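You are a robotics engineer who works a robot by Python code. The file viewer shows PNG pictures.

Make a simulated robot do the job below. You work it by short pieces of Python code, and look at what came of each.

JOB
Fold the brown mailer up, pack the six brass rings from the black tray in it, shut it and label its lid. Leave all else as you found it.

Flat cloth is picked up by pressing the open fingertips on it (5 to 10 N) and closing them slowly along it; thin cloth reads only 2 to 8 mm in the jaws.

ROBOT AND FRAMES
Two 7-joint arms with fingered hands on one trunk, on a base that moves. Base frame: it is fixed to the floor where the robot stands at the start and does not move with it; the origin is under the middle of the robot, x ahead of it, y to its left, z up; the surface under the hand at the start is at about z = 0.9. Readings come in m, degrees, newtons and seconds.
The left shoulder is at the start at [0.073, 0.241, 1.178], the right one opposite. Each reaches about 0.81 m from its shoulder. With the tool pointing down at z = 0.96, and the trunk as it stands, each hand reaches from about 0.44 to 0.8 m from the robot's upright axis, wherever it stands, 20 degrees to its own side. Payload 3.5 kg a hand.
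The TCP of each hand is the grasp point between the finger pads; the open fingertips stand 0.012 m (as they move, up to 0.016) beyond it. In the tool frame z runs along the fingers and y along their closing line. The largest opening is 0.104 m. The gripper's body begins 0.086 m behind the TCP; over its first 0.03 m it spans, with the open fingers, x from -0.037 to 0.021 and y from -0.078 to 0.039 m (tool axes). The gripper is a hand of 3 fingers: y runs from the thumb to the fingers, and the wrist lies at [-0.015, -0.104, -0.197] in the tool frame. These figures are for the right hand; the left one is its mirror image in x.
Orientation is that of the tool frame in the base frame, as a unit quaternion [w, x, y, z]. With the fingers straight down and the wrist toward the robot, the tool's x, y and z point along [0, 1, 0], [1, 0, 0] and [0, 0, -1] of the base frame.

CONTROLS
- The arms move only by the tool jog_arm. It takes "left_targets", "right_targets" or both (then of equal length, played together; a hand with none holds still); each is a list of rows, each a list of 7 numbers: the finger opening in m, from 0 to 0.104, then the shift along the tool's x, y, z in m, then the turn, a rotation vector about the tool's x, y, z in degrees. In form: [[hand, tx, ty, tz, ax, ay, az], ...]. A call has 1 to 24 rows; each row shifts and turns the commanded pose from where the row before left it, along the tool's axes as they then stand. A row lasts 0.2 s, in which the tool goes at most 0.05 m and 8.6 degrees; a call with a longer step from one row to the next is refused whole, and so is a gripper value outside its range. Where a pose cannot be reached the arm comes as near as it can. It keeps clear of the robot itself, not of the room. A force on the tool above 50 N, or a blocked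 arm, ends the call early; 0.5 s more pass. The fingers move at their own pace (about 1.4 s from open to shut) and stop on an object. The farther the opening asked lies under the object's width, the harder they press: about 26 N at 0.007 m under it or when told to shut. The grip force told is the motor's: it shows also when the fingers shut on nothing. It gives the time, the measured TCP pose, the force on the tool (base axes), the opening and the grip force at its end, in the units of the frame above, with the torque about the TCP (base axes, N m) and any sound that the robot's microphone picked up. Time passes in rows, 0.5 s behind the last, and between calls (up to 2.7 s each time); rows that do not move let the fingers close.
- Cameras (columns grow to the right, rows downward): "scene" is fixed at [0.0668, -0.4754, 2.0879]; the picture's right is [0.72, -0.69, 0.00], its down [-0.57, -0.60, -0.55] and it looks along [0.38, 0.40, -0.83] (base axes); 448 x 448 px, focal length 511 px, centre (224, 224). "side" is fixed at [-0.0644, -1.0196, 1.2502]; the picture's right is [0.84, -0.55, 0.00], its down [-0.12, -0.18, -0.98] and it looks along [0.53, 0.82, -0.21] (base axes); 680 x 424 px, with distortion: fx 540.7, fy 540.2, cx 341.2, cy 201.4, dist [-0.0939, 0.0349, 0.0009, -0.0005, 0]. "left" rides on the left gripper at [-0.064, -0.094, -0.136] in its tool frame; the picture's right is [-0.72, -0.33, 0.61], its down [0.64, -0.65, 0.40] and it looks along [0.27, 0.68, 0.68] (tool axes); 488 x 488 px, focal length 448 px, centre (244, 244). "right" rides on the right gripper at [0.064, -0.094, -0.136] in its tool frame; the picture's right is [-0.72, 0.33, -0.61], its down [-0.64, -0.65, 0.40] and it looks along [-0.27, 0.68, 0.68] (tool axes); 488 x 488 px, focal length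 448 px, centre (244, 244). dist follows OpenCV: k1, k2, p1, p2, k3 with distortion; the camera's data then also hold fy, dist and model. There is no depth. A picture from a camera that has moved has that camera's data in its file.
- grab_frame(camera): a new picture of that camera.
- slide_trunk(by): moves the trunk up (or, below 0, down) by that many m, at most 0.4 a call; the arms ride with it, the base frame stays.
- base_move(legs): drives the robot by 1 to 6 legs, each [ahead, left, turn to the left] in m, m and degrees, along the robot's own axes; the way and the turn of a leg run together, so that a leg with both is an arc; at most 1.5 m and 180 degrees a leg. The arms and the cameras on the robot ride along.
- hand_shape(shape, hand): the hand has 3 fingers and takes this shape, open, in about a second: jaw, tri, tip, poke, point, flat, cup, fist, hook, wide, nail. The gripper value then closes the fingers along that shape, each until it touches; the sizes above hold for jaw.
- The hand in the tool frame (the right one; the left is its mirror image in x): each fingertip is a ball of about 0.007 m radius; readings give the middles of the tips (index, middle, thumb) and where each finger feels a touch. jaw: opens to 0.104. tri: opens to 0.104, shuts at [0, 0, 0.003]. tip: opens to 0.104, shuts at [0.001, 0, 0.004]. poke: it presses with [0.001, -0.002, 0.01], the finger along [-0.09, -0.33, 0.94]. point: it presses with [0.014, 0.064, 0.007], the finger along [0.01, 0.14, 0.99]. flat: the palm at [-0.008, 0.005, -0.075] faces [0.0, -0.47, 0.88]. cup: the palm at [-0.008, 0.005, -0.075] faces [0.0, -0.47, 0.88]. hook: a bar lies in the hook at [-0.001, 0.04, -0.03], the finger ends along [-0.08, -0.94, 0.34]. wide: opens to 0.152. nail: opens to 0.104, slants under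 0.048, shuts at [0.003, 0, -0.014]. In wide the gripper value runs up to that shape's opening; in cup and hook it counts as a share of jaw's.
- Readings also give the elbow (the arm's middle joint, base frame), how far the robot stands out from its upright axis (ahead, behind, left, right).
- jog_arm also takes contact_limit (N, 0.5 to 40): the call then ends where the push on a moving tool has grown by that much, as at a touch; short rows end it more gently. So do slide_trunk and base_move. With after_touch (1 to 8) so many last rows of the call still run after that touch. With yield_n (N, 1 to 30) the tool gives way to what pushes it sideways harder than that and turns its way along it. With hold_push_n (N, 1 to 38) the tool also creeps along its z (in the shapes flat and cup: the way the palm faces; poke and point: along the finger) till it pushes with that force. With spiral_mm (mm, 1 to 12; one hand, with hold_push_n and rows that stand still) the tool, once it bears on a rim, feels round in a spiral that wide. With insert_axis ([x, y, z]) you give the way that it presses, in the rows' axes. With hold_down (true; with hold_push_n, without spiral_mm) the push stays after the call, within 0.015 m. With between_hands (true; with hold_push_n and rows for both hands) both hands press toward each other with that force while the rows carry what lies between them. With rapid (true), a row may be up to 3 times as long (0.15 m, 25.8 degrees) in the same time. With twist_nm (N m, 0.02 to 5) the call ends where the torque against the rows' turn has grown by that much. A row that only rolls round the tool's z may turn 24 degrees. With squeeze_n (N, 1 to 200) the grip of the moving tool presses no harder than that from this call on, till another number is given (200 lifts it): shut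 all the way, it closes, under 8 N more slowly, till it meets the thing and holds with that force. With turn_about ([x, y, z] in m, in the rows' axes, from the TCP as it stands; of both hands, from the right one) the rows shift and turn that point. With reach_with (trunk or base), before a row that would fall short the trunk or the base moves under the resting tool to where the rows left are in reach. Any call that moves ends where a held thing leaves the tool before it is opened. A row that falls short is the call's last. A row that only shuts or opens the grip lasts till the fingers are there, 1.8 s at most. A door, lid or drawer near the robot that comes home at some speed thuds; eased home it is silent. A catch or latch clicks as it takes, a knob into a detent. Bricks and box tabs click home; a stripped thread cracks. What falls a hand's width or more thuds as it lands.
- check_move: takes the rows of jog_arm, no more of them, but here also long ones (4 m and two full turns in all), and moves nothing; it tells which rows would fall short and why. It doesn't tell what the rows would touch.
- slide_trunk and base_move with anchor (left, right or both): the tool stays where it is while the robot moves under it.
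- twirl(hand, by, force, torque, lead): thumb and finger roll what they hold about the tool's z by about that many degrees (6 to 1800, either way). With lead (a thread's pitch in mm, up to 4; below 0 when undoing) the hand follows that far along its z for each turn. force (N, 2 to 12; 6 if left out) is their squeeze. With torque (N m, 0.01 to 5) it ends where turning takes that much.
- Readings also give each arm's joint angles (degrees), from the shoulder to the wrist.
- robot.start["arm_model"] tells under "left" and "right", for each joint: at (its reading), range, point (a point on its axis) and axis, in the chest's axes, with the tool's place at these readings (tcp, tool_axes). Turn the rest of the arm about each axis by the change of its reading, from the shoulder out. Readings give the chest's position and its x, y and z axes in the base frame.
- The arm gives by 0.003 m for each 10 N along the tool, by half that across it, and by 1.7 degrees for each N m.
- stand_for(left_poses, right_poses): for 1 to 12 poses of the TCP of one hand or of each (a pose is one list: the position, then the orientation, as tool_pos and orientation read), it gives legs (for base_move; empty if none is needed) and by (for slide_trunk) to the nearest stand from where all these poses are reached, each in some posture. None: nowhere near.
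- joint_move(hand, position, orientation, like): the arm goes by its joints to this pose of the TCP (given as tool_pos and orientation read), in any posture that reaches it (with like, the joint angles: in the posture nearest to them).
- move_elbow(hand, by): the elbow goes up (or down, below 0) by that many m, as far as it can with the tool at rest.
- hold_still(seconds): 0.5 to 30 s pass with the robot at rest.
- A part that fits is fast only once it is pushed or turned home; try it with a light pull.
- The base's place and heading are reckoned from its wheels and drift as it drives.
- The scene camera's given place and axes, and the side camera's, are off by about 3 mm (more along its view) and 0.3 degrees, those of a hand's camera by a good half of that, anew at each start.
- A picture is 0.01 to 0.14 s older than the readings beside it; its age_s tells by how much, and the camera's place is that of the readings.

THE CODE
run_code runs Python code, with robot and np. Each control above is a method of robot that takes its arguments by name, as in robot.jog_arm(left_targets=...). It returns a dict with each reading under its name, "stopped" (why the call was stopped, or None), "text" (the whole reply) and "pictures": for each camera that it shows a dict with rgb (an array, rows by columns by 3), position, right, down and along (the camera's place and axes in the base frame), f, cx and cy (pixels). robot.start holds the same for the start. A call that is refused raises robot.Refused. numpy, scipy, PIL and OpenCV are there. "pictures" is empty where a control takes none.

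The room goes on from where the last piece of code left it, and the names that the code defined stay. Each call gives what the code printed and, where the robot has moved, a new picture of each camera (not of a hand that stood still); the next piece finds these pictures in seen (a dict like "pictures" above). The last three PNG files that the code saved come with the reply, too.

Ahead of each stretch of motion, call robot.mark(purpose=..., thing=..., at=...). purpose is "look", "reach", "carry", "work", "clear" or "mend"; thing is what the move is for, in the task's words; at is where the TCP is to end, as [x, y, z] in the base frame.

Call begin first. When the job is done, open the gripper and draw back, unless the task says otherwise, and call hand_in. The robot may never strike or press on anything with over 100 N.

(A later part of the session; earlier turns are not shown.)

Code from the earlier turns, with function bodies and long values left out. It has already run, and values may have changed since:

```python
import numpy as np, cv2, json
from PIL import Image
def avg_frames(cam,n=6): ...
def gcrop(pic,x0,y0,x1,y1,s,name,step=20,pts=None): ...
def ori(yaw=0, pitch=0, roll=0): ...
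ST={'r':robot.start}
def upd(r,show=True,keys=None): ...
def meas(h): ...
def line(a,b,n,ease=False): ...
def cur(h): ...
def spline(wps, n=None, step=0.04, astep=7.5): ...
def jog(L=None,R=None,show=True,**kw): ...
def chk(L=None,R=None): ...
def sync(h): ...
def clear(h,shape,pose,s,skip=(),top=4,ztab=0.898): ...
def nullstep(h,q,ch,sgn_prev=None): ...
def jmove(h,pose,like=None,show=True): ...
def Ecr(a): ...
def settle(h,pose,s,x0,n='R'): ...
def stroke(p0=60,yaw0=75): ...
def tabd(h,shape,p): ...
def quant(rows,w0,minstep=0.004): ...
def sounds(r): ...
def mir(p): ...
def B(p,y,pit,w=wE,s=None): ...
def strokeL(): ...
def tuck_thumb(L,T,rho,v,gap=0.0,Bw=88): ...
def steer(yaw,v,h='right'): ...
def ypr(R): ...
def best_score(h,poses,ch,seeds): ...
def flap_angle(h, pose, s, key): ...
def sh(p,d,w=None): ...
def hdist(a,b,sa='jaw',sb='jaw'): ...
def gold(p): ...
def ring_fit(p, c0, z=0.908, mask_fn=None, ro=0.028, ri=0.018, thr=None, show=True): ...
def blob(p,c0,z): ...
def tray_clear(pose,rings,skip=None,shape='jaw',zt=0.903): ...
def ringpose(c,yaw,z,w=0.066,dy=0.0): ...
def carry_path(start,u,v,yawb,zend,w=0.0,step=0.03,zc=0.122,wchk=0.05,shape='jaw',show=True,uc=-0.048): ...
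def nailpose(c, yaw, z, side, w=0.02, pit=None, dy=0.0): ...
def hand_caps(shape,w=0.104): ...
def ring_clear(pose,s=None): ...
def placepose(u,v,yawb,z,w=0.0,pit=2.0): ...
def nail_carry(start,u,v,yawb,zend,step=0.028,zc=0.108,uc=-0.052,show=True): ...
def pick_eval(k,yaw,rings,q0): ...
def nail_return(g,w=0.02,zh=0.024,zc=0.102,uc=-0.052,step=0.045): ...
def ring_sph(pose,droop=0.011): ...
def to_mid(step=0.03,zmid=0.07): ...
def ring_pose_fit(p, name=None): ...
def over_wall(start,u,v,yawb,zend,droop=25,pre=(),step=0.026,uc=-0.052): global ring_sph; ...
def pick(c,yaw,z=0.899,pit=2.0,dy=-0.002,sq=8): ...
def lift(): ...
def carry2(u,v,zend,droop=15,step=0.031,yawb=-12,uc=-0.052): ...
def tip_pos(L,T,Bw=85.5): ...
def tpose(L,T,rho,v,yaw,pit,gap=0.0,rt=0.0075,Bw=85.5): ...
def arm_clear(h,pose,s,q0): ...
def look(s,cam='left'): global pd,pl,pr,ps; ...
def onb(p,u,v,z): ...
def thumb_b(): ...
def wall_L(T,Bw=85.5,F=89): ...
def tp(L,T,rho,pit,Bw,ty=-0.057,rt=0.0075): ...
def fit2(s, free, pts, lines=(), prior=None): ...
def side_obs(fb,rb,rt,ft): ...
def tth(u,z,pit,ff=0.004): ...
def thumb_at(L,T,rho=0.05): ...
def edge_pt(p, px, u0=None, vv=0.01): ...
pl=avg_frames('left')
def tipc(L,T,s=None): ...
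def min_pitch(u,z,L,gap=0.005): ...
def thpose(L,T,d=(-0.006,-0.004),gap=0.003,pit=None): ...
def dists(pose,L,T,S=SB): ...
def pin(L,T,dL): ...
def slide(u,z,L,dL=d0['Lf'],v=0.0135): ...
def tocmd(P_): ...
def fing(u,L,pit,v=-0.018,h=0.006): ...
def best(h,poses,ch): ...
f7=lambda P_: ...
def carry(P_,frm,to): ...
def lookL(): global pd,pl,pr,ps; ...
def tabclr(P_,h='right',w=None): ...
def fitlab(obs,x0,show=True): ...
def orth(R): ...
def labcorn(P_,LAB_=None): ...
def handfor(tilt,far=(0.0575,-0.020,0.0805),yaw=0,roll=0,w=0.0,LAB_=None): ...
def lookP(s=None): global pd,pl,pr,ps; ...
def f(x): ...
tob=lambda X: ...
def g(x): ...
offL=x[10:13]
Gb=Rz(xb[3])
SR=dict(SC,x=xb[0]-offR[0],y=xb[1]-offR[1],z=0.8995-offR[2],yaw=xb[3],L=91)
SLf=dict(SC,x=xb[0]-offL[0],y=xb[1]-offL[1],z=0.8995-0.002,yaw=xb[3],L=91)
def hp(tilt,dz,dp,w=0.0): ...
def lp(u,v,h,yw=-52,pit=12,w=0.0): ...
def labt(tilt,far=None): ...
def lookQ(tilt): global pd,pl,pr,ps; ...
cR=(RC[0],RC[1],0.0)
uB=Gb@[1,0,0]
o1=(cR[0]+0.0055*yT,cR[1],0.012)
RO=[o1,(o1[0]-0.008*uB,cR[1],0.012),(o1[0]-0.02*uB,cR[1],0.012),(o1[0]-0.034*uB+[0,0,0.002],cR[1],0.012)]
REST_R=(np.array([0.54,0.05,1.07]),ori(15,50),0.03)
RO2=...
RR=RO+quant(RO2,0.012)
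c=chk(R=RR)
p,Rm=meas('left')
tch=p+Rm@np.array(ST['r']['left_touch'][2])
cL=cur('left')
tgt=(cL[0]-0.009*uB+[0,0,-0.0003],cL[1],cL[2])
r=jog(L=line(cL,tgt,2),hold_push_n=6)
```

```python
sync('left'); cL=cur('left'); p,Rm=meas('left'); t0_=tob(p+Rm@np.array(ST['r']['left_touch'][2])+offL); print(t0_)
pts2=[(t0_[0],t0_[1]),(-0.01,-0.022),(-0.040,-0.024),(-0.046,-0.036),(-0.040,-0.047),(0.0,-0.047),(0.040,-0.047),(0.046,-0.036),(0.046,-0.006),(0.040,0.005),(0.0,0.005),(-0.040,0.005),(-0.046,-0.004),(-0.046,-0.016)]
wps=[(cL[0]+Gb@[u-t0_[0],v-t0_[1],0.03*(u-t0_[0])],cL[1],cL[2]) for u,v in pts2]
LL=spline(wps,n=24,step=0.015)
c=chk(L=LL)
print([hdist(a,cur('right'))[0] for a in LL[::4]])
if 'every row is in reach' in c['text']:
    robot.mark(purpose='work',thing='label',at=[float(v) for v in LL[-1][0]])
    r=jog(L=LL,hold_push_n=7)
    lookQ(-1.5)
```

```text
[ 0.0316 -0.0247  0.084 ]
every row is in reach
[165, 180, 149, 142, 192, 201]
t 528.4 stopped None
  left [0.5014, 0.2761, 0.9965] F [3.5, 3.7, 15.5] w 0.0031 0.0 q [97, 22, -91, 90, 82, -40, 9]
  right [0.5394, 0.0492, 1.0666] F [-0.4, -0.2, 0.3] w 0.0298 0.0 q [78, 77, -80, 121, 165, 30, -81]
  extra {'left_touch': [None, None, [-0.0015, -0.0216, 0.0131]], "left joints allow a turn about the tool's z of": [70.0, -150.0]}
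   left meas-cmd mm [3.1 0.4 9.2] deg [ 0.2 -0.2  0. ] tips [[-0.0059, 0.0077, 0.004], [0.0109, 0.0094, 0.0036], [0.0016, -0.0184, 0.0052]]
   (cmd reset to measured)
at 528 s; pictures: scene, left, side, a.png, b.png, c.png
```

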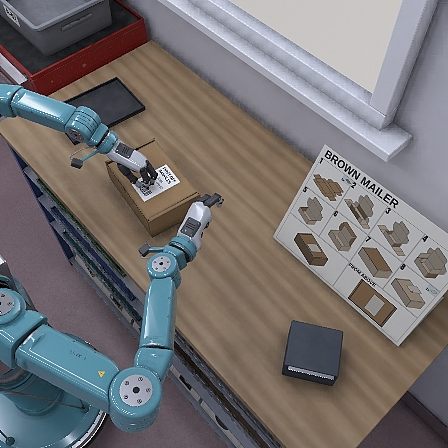

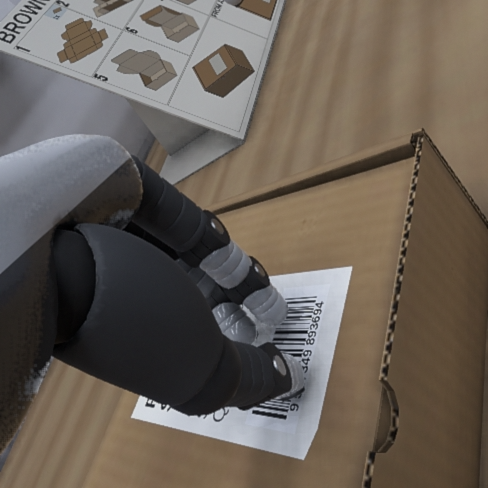

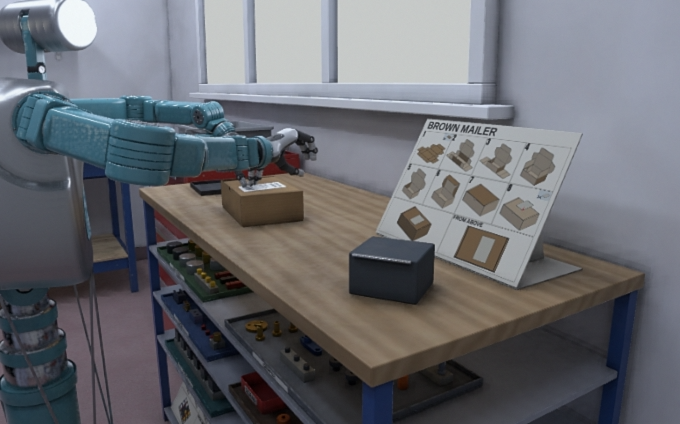

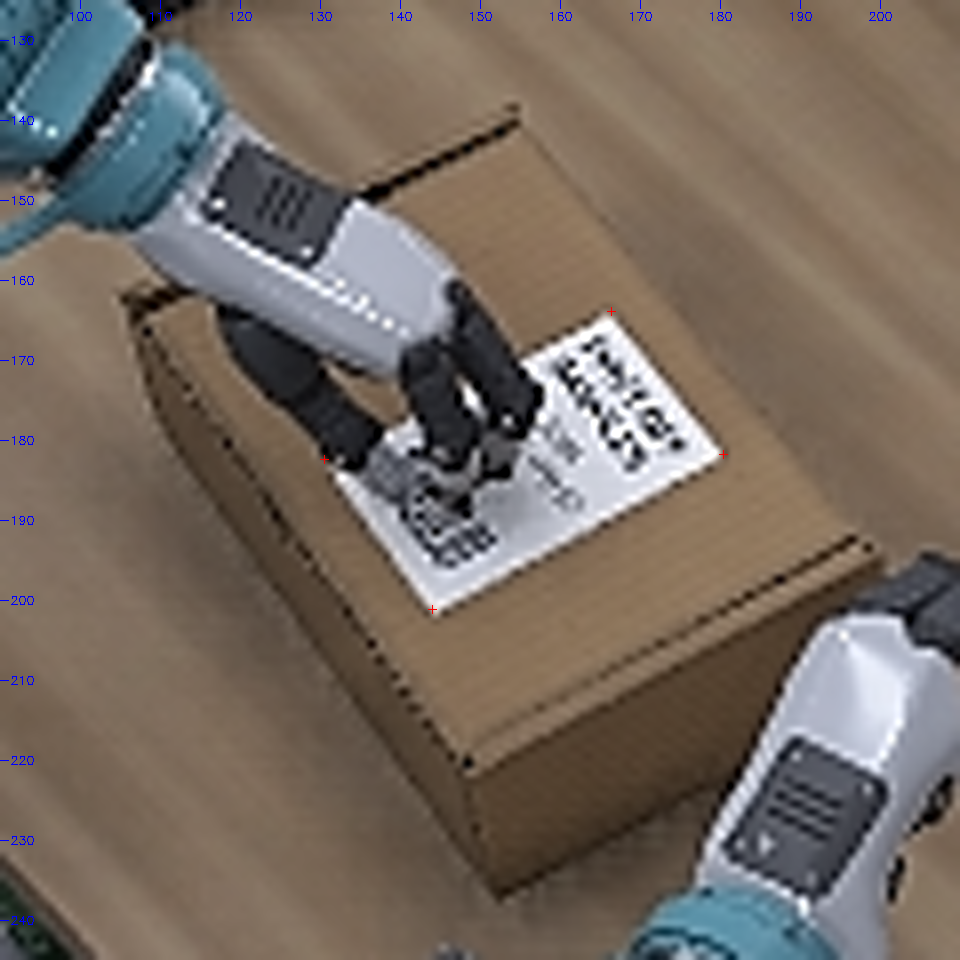

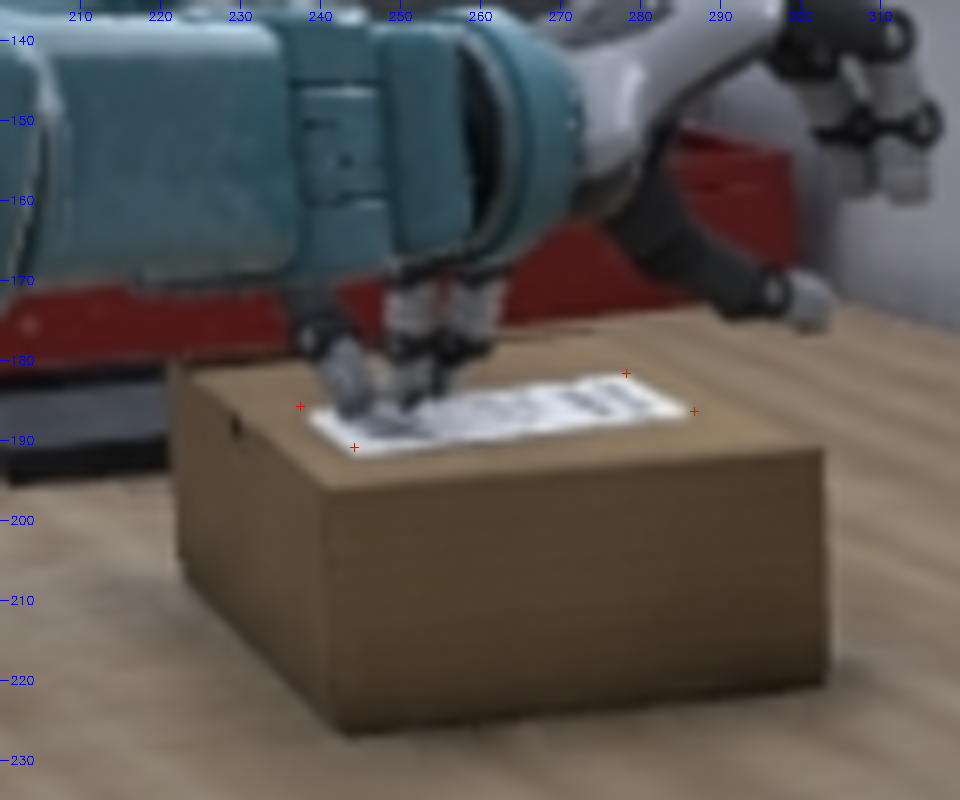

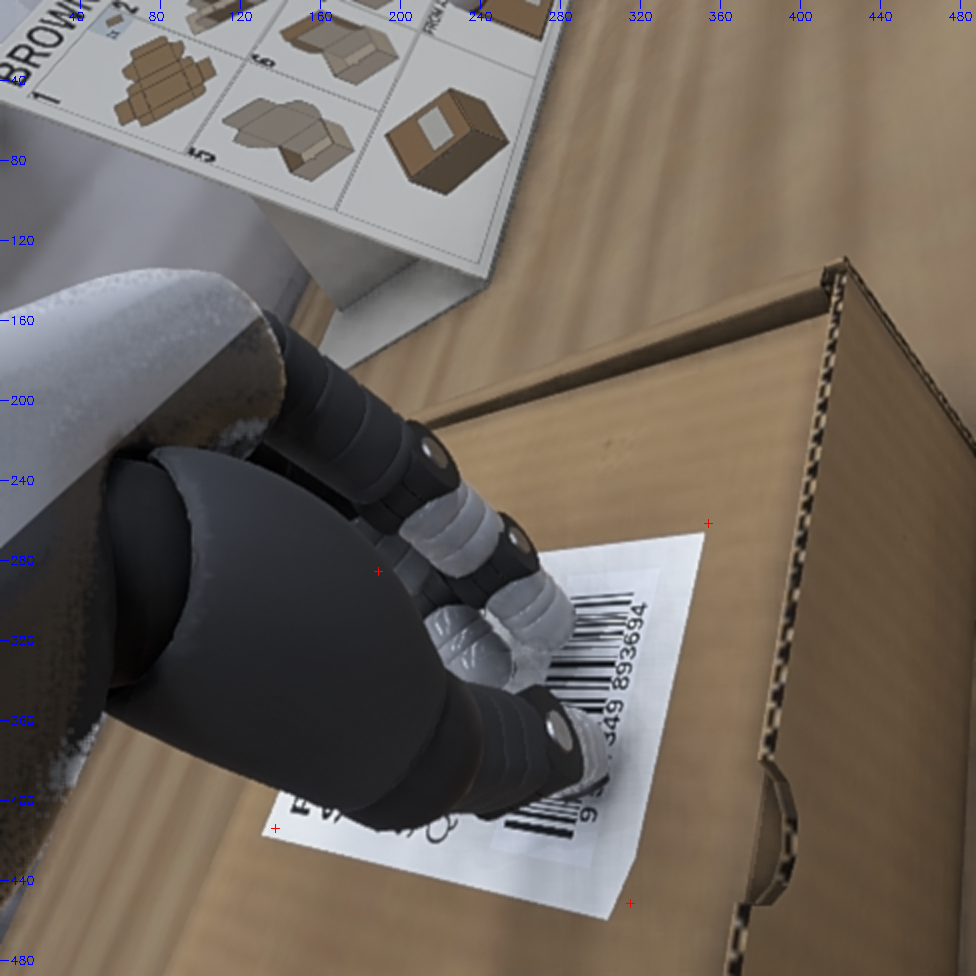

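```python
sync('left'); sync('right'); cL=cur('left'); cR=cur('right')
REST_L=(np.array([0.45,0.48,1.12]),ori(-45,15),0.06)
LL=spline([cL,(cL[0]+[0,0,0.03],cL[1],cL[2]),(np.array([0.485,0.33,1.085]),ori(-58,12),0.03),REST_L],step=0.035); LL=quant(LL,cL[2])
RR=[(cR[0],cR[1],0.06)]*len(LL)
c=chk(L=LL,R=RR)
print([clear('left','jaw',a,SLf,top=1)[0][0] for a in LL])
if 'every row is in reach' in c['text']:
    robot.mark(purpose='clear',thing='labelled mailer',at=[float(v) for v in REST_L[0]])
    r=jog(L=LL,R=RR)
    lookQ(-1.5)
```

```text
every row is in reach
[33, 64, 87, 100, 111, 120, 135, 144]
t 530.5 stopped None
  left [0.4542, 0.4794, 1.117] F [0.5, 0.1, 0.0] w 0.0572 0.0 q [108, 60, -82, 118, 88, -52, 18]
  right [0.5401, 0.0476, 1.0662] F [0.0, 0.1, -0.5] w 0.0581 0.2 q [78, 76, -82, 121, 163, 30, -80]
  extra {"left joints allow a turn about the tool's z of": [180.0, -180.0], "right joints allow a turn about the tool's z of": [10.0, -260.0]}
   left meas-cmd mm [ 4.2 -0.6 -3. ] deg [0.3 0.3 0.1] tips [[-0.0063, 0.0374, 0.0042], [0.0115, 0.0374, 0.0039], [-0.0004, -0.0375, 0.0028]]
   right meas-cmd mm [-0.4 -2.8 -2.1] deg [0. 0. 0.] tips [[0.0056, 0.037, 0.0041], [-0.011, 0.0367, 0.0039], [-0.0008, -0.0378, 0.0024]]
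at 531 s; pictures: scene, right, left, side, a.png, b.png, c.png
```

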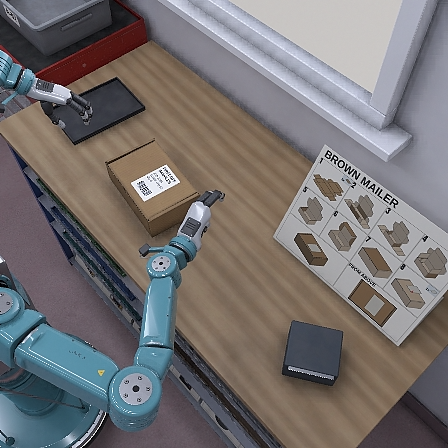

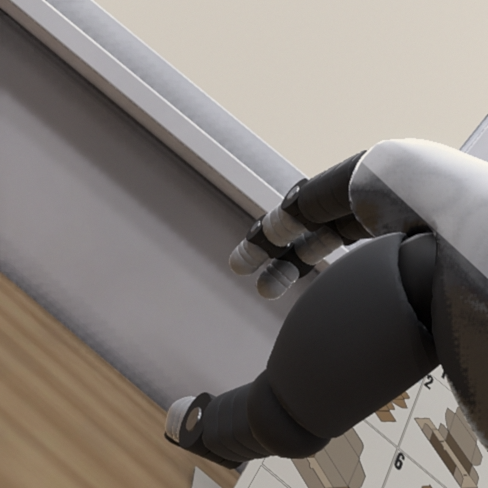

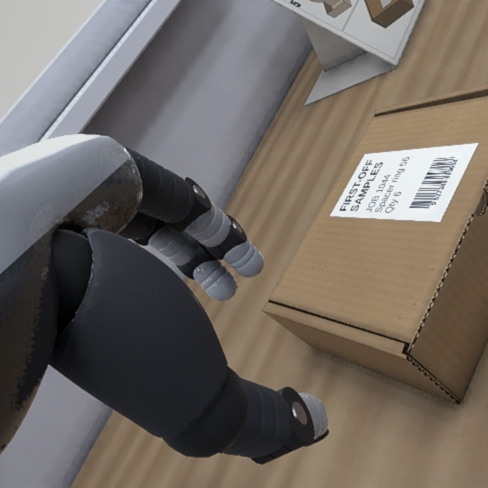

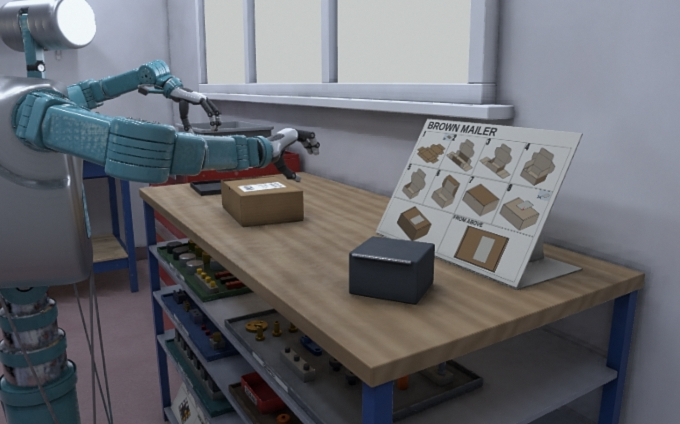

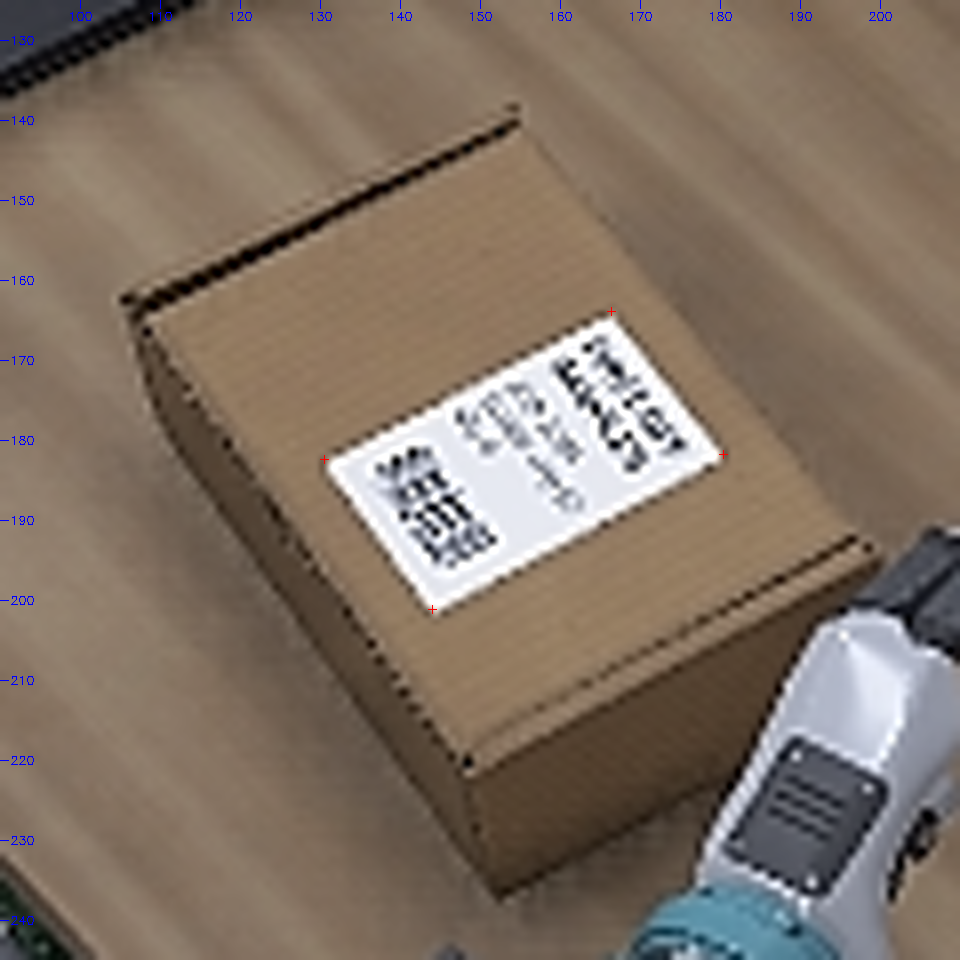

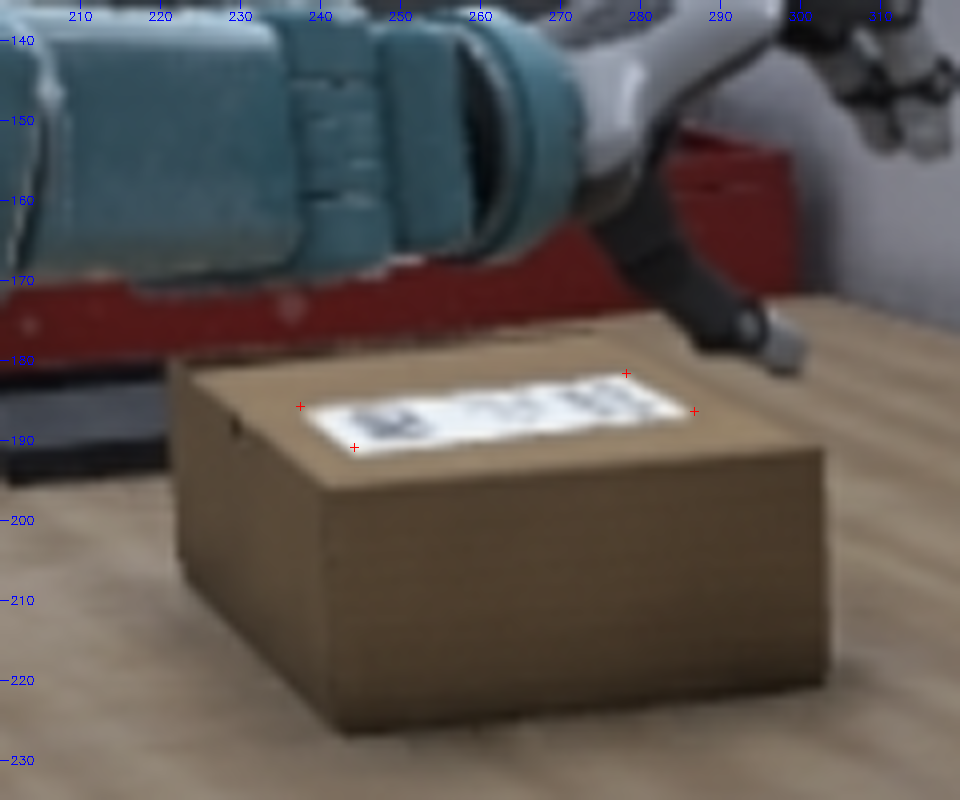

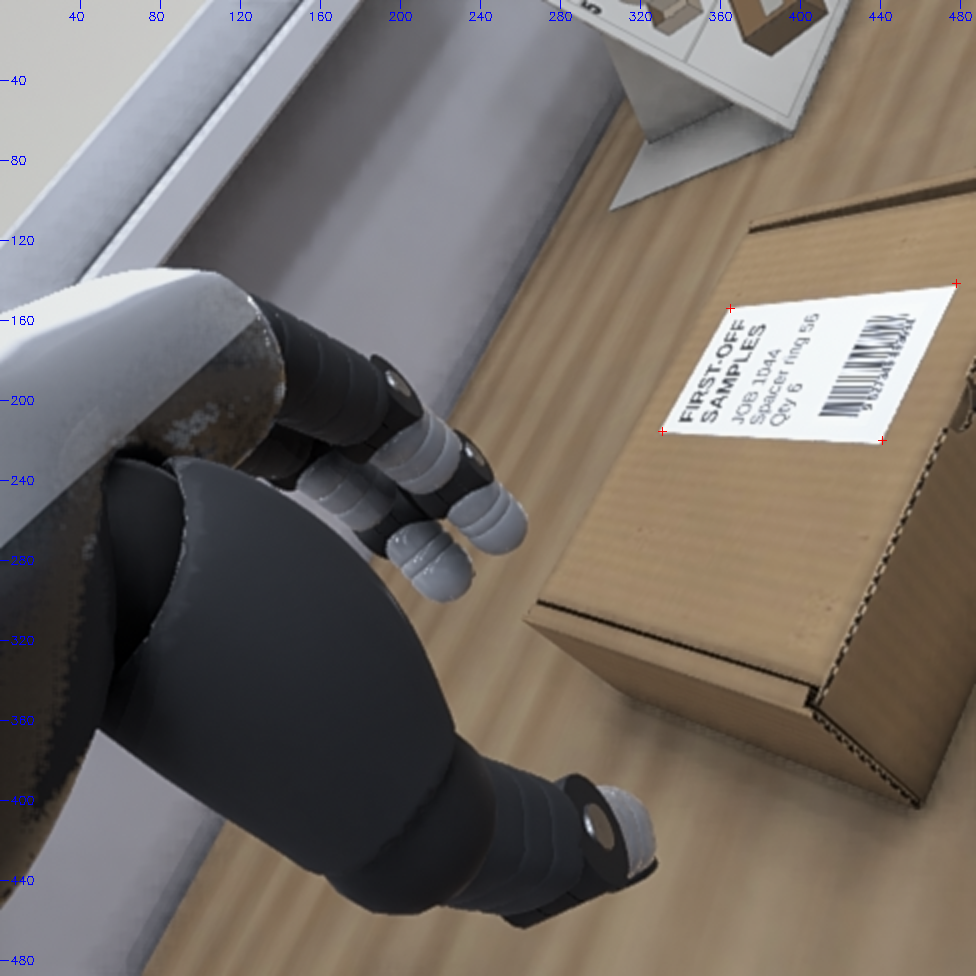

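```python
a0=pl['rgb'].astype(float)
r=upd(robot.hold_still(seconds=4)); 
ps1=avg_frames('scene'); pd1=avg_frames('side'); pl1=avg_frames('left')
print('left cam change on box',np.abs(pl1['rgb'].astype(float)-a0)[90:400,330:488].mean())
s0=robot.start['pictures']['scene']['rgb']; d0_=robot.start['pictures']['side']['rgb']
Image.fromarray(cv2.resize(np.hstack([s0,ps1['rgb'].astype(np.uint8)]),None,fx=1.5,fy=1.5,interpolation=cv2.INTER_CUBIC)).save('a.png')
Image.fromarray(cv2.resize(np.vstack([d0_,pd1['rgb'].astype(np.uint8)]),None,fx=1.3,fy=1.3,interpolation=cv2.INTER_CUBIC)).save('b.png')
gcrop(pl1,250,70,488,420,3,'c.png',step=0)
```

```text
t 534.5 stopped None
  left [0.4536, 0.4787, 1.1191] F [-0.1, 0.2, 0.5] w 0.0584 0.0 q [108, 60, -82, 118, 88, -52, 18]
  right [0.5399, 0.0477, 1.0663] F [-0.4, 0.0, -0.8] w 0.0581 0.1 q [78, 76, -82, 121, 163, 30, -80]
  extra {'left_mean force': [0.02, -0.02, -0.08], 'right_mean force': [0.08, -0.05, 0.14]}
left cam change on box 4.383864162243093
at 535 s; pictures: scene, side, a.png, b.png, c.png
```

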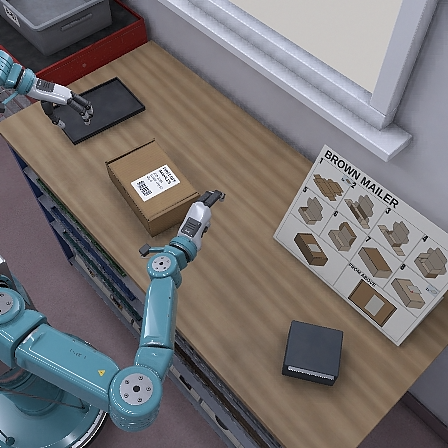

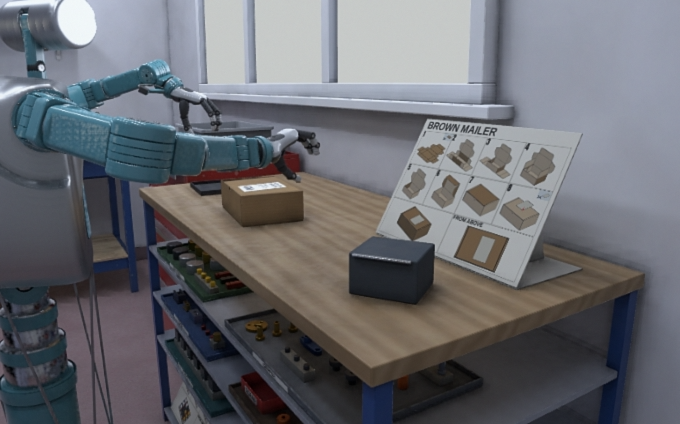

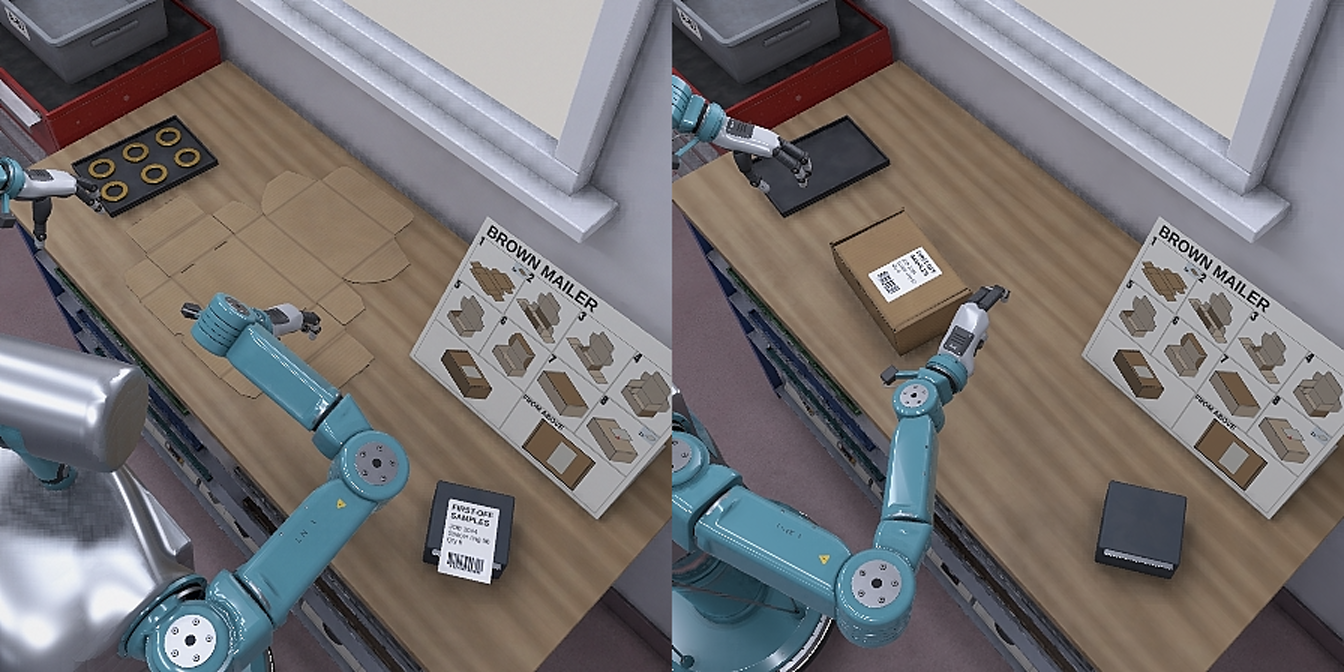

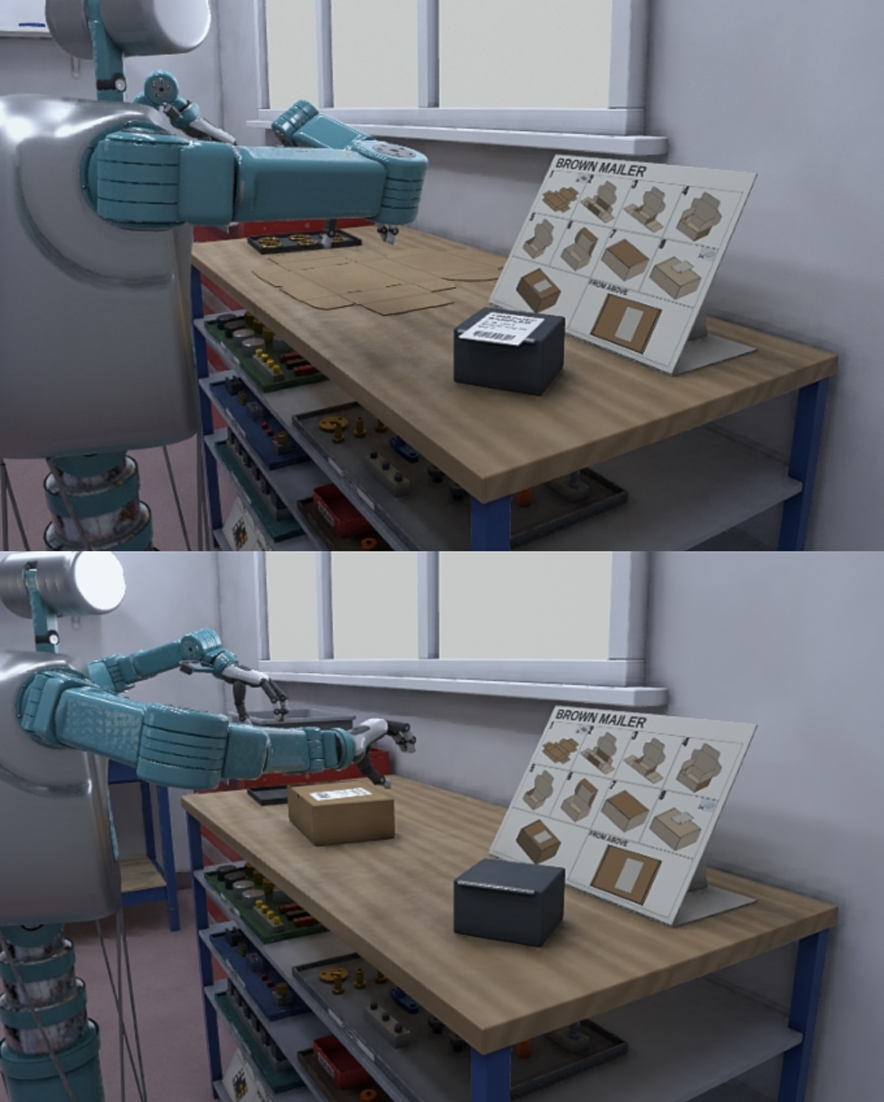

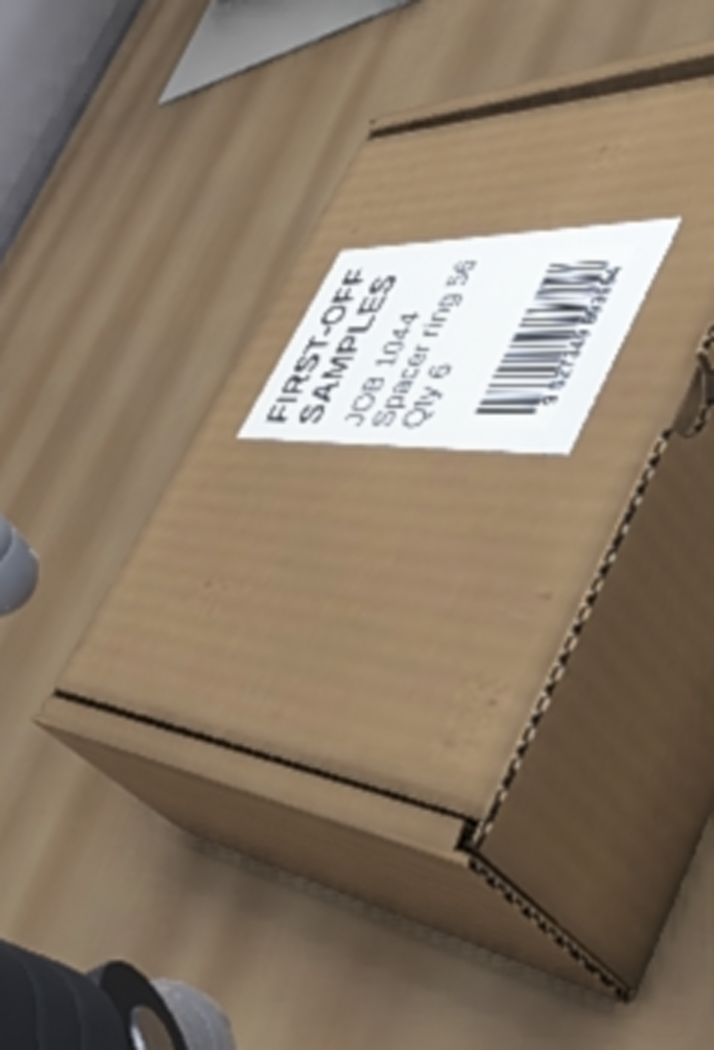

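Request:
hand_in()

```text
Handed in.
```

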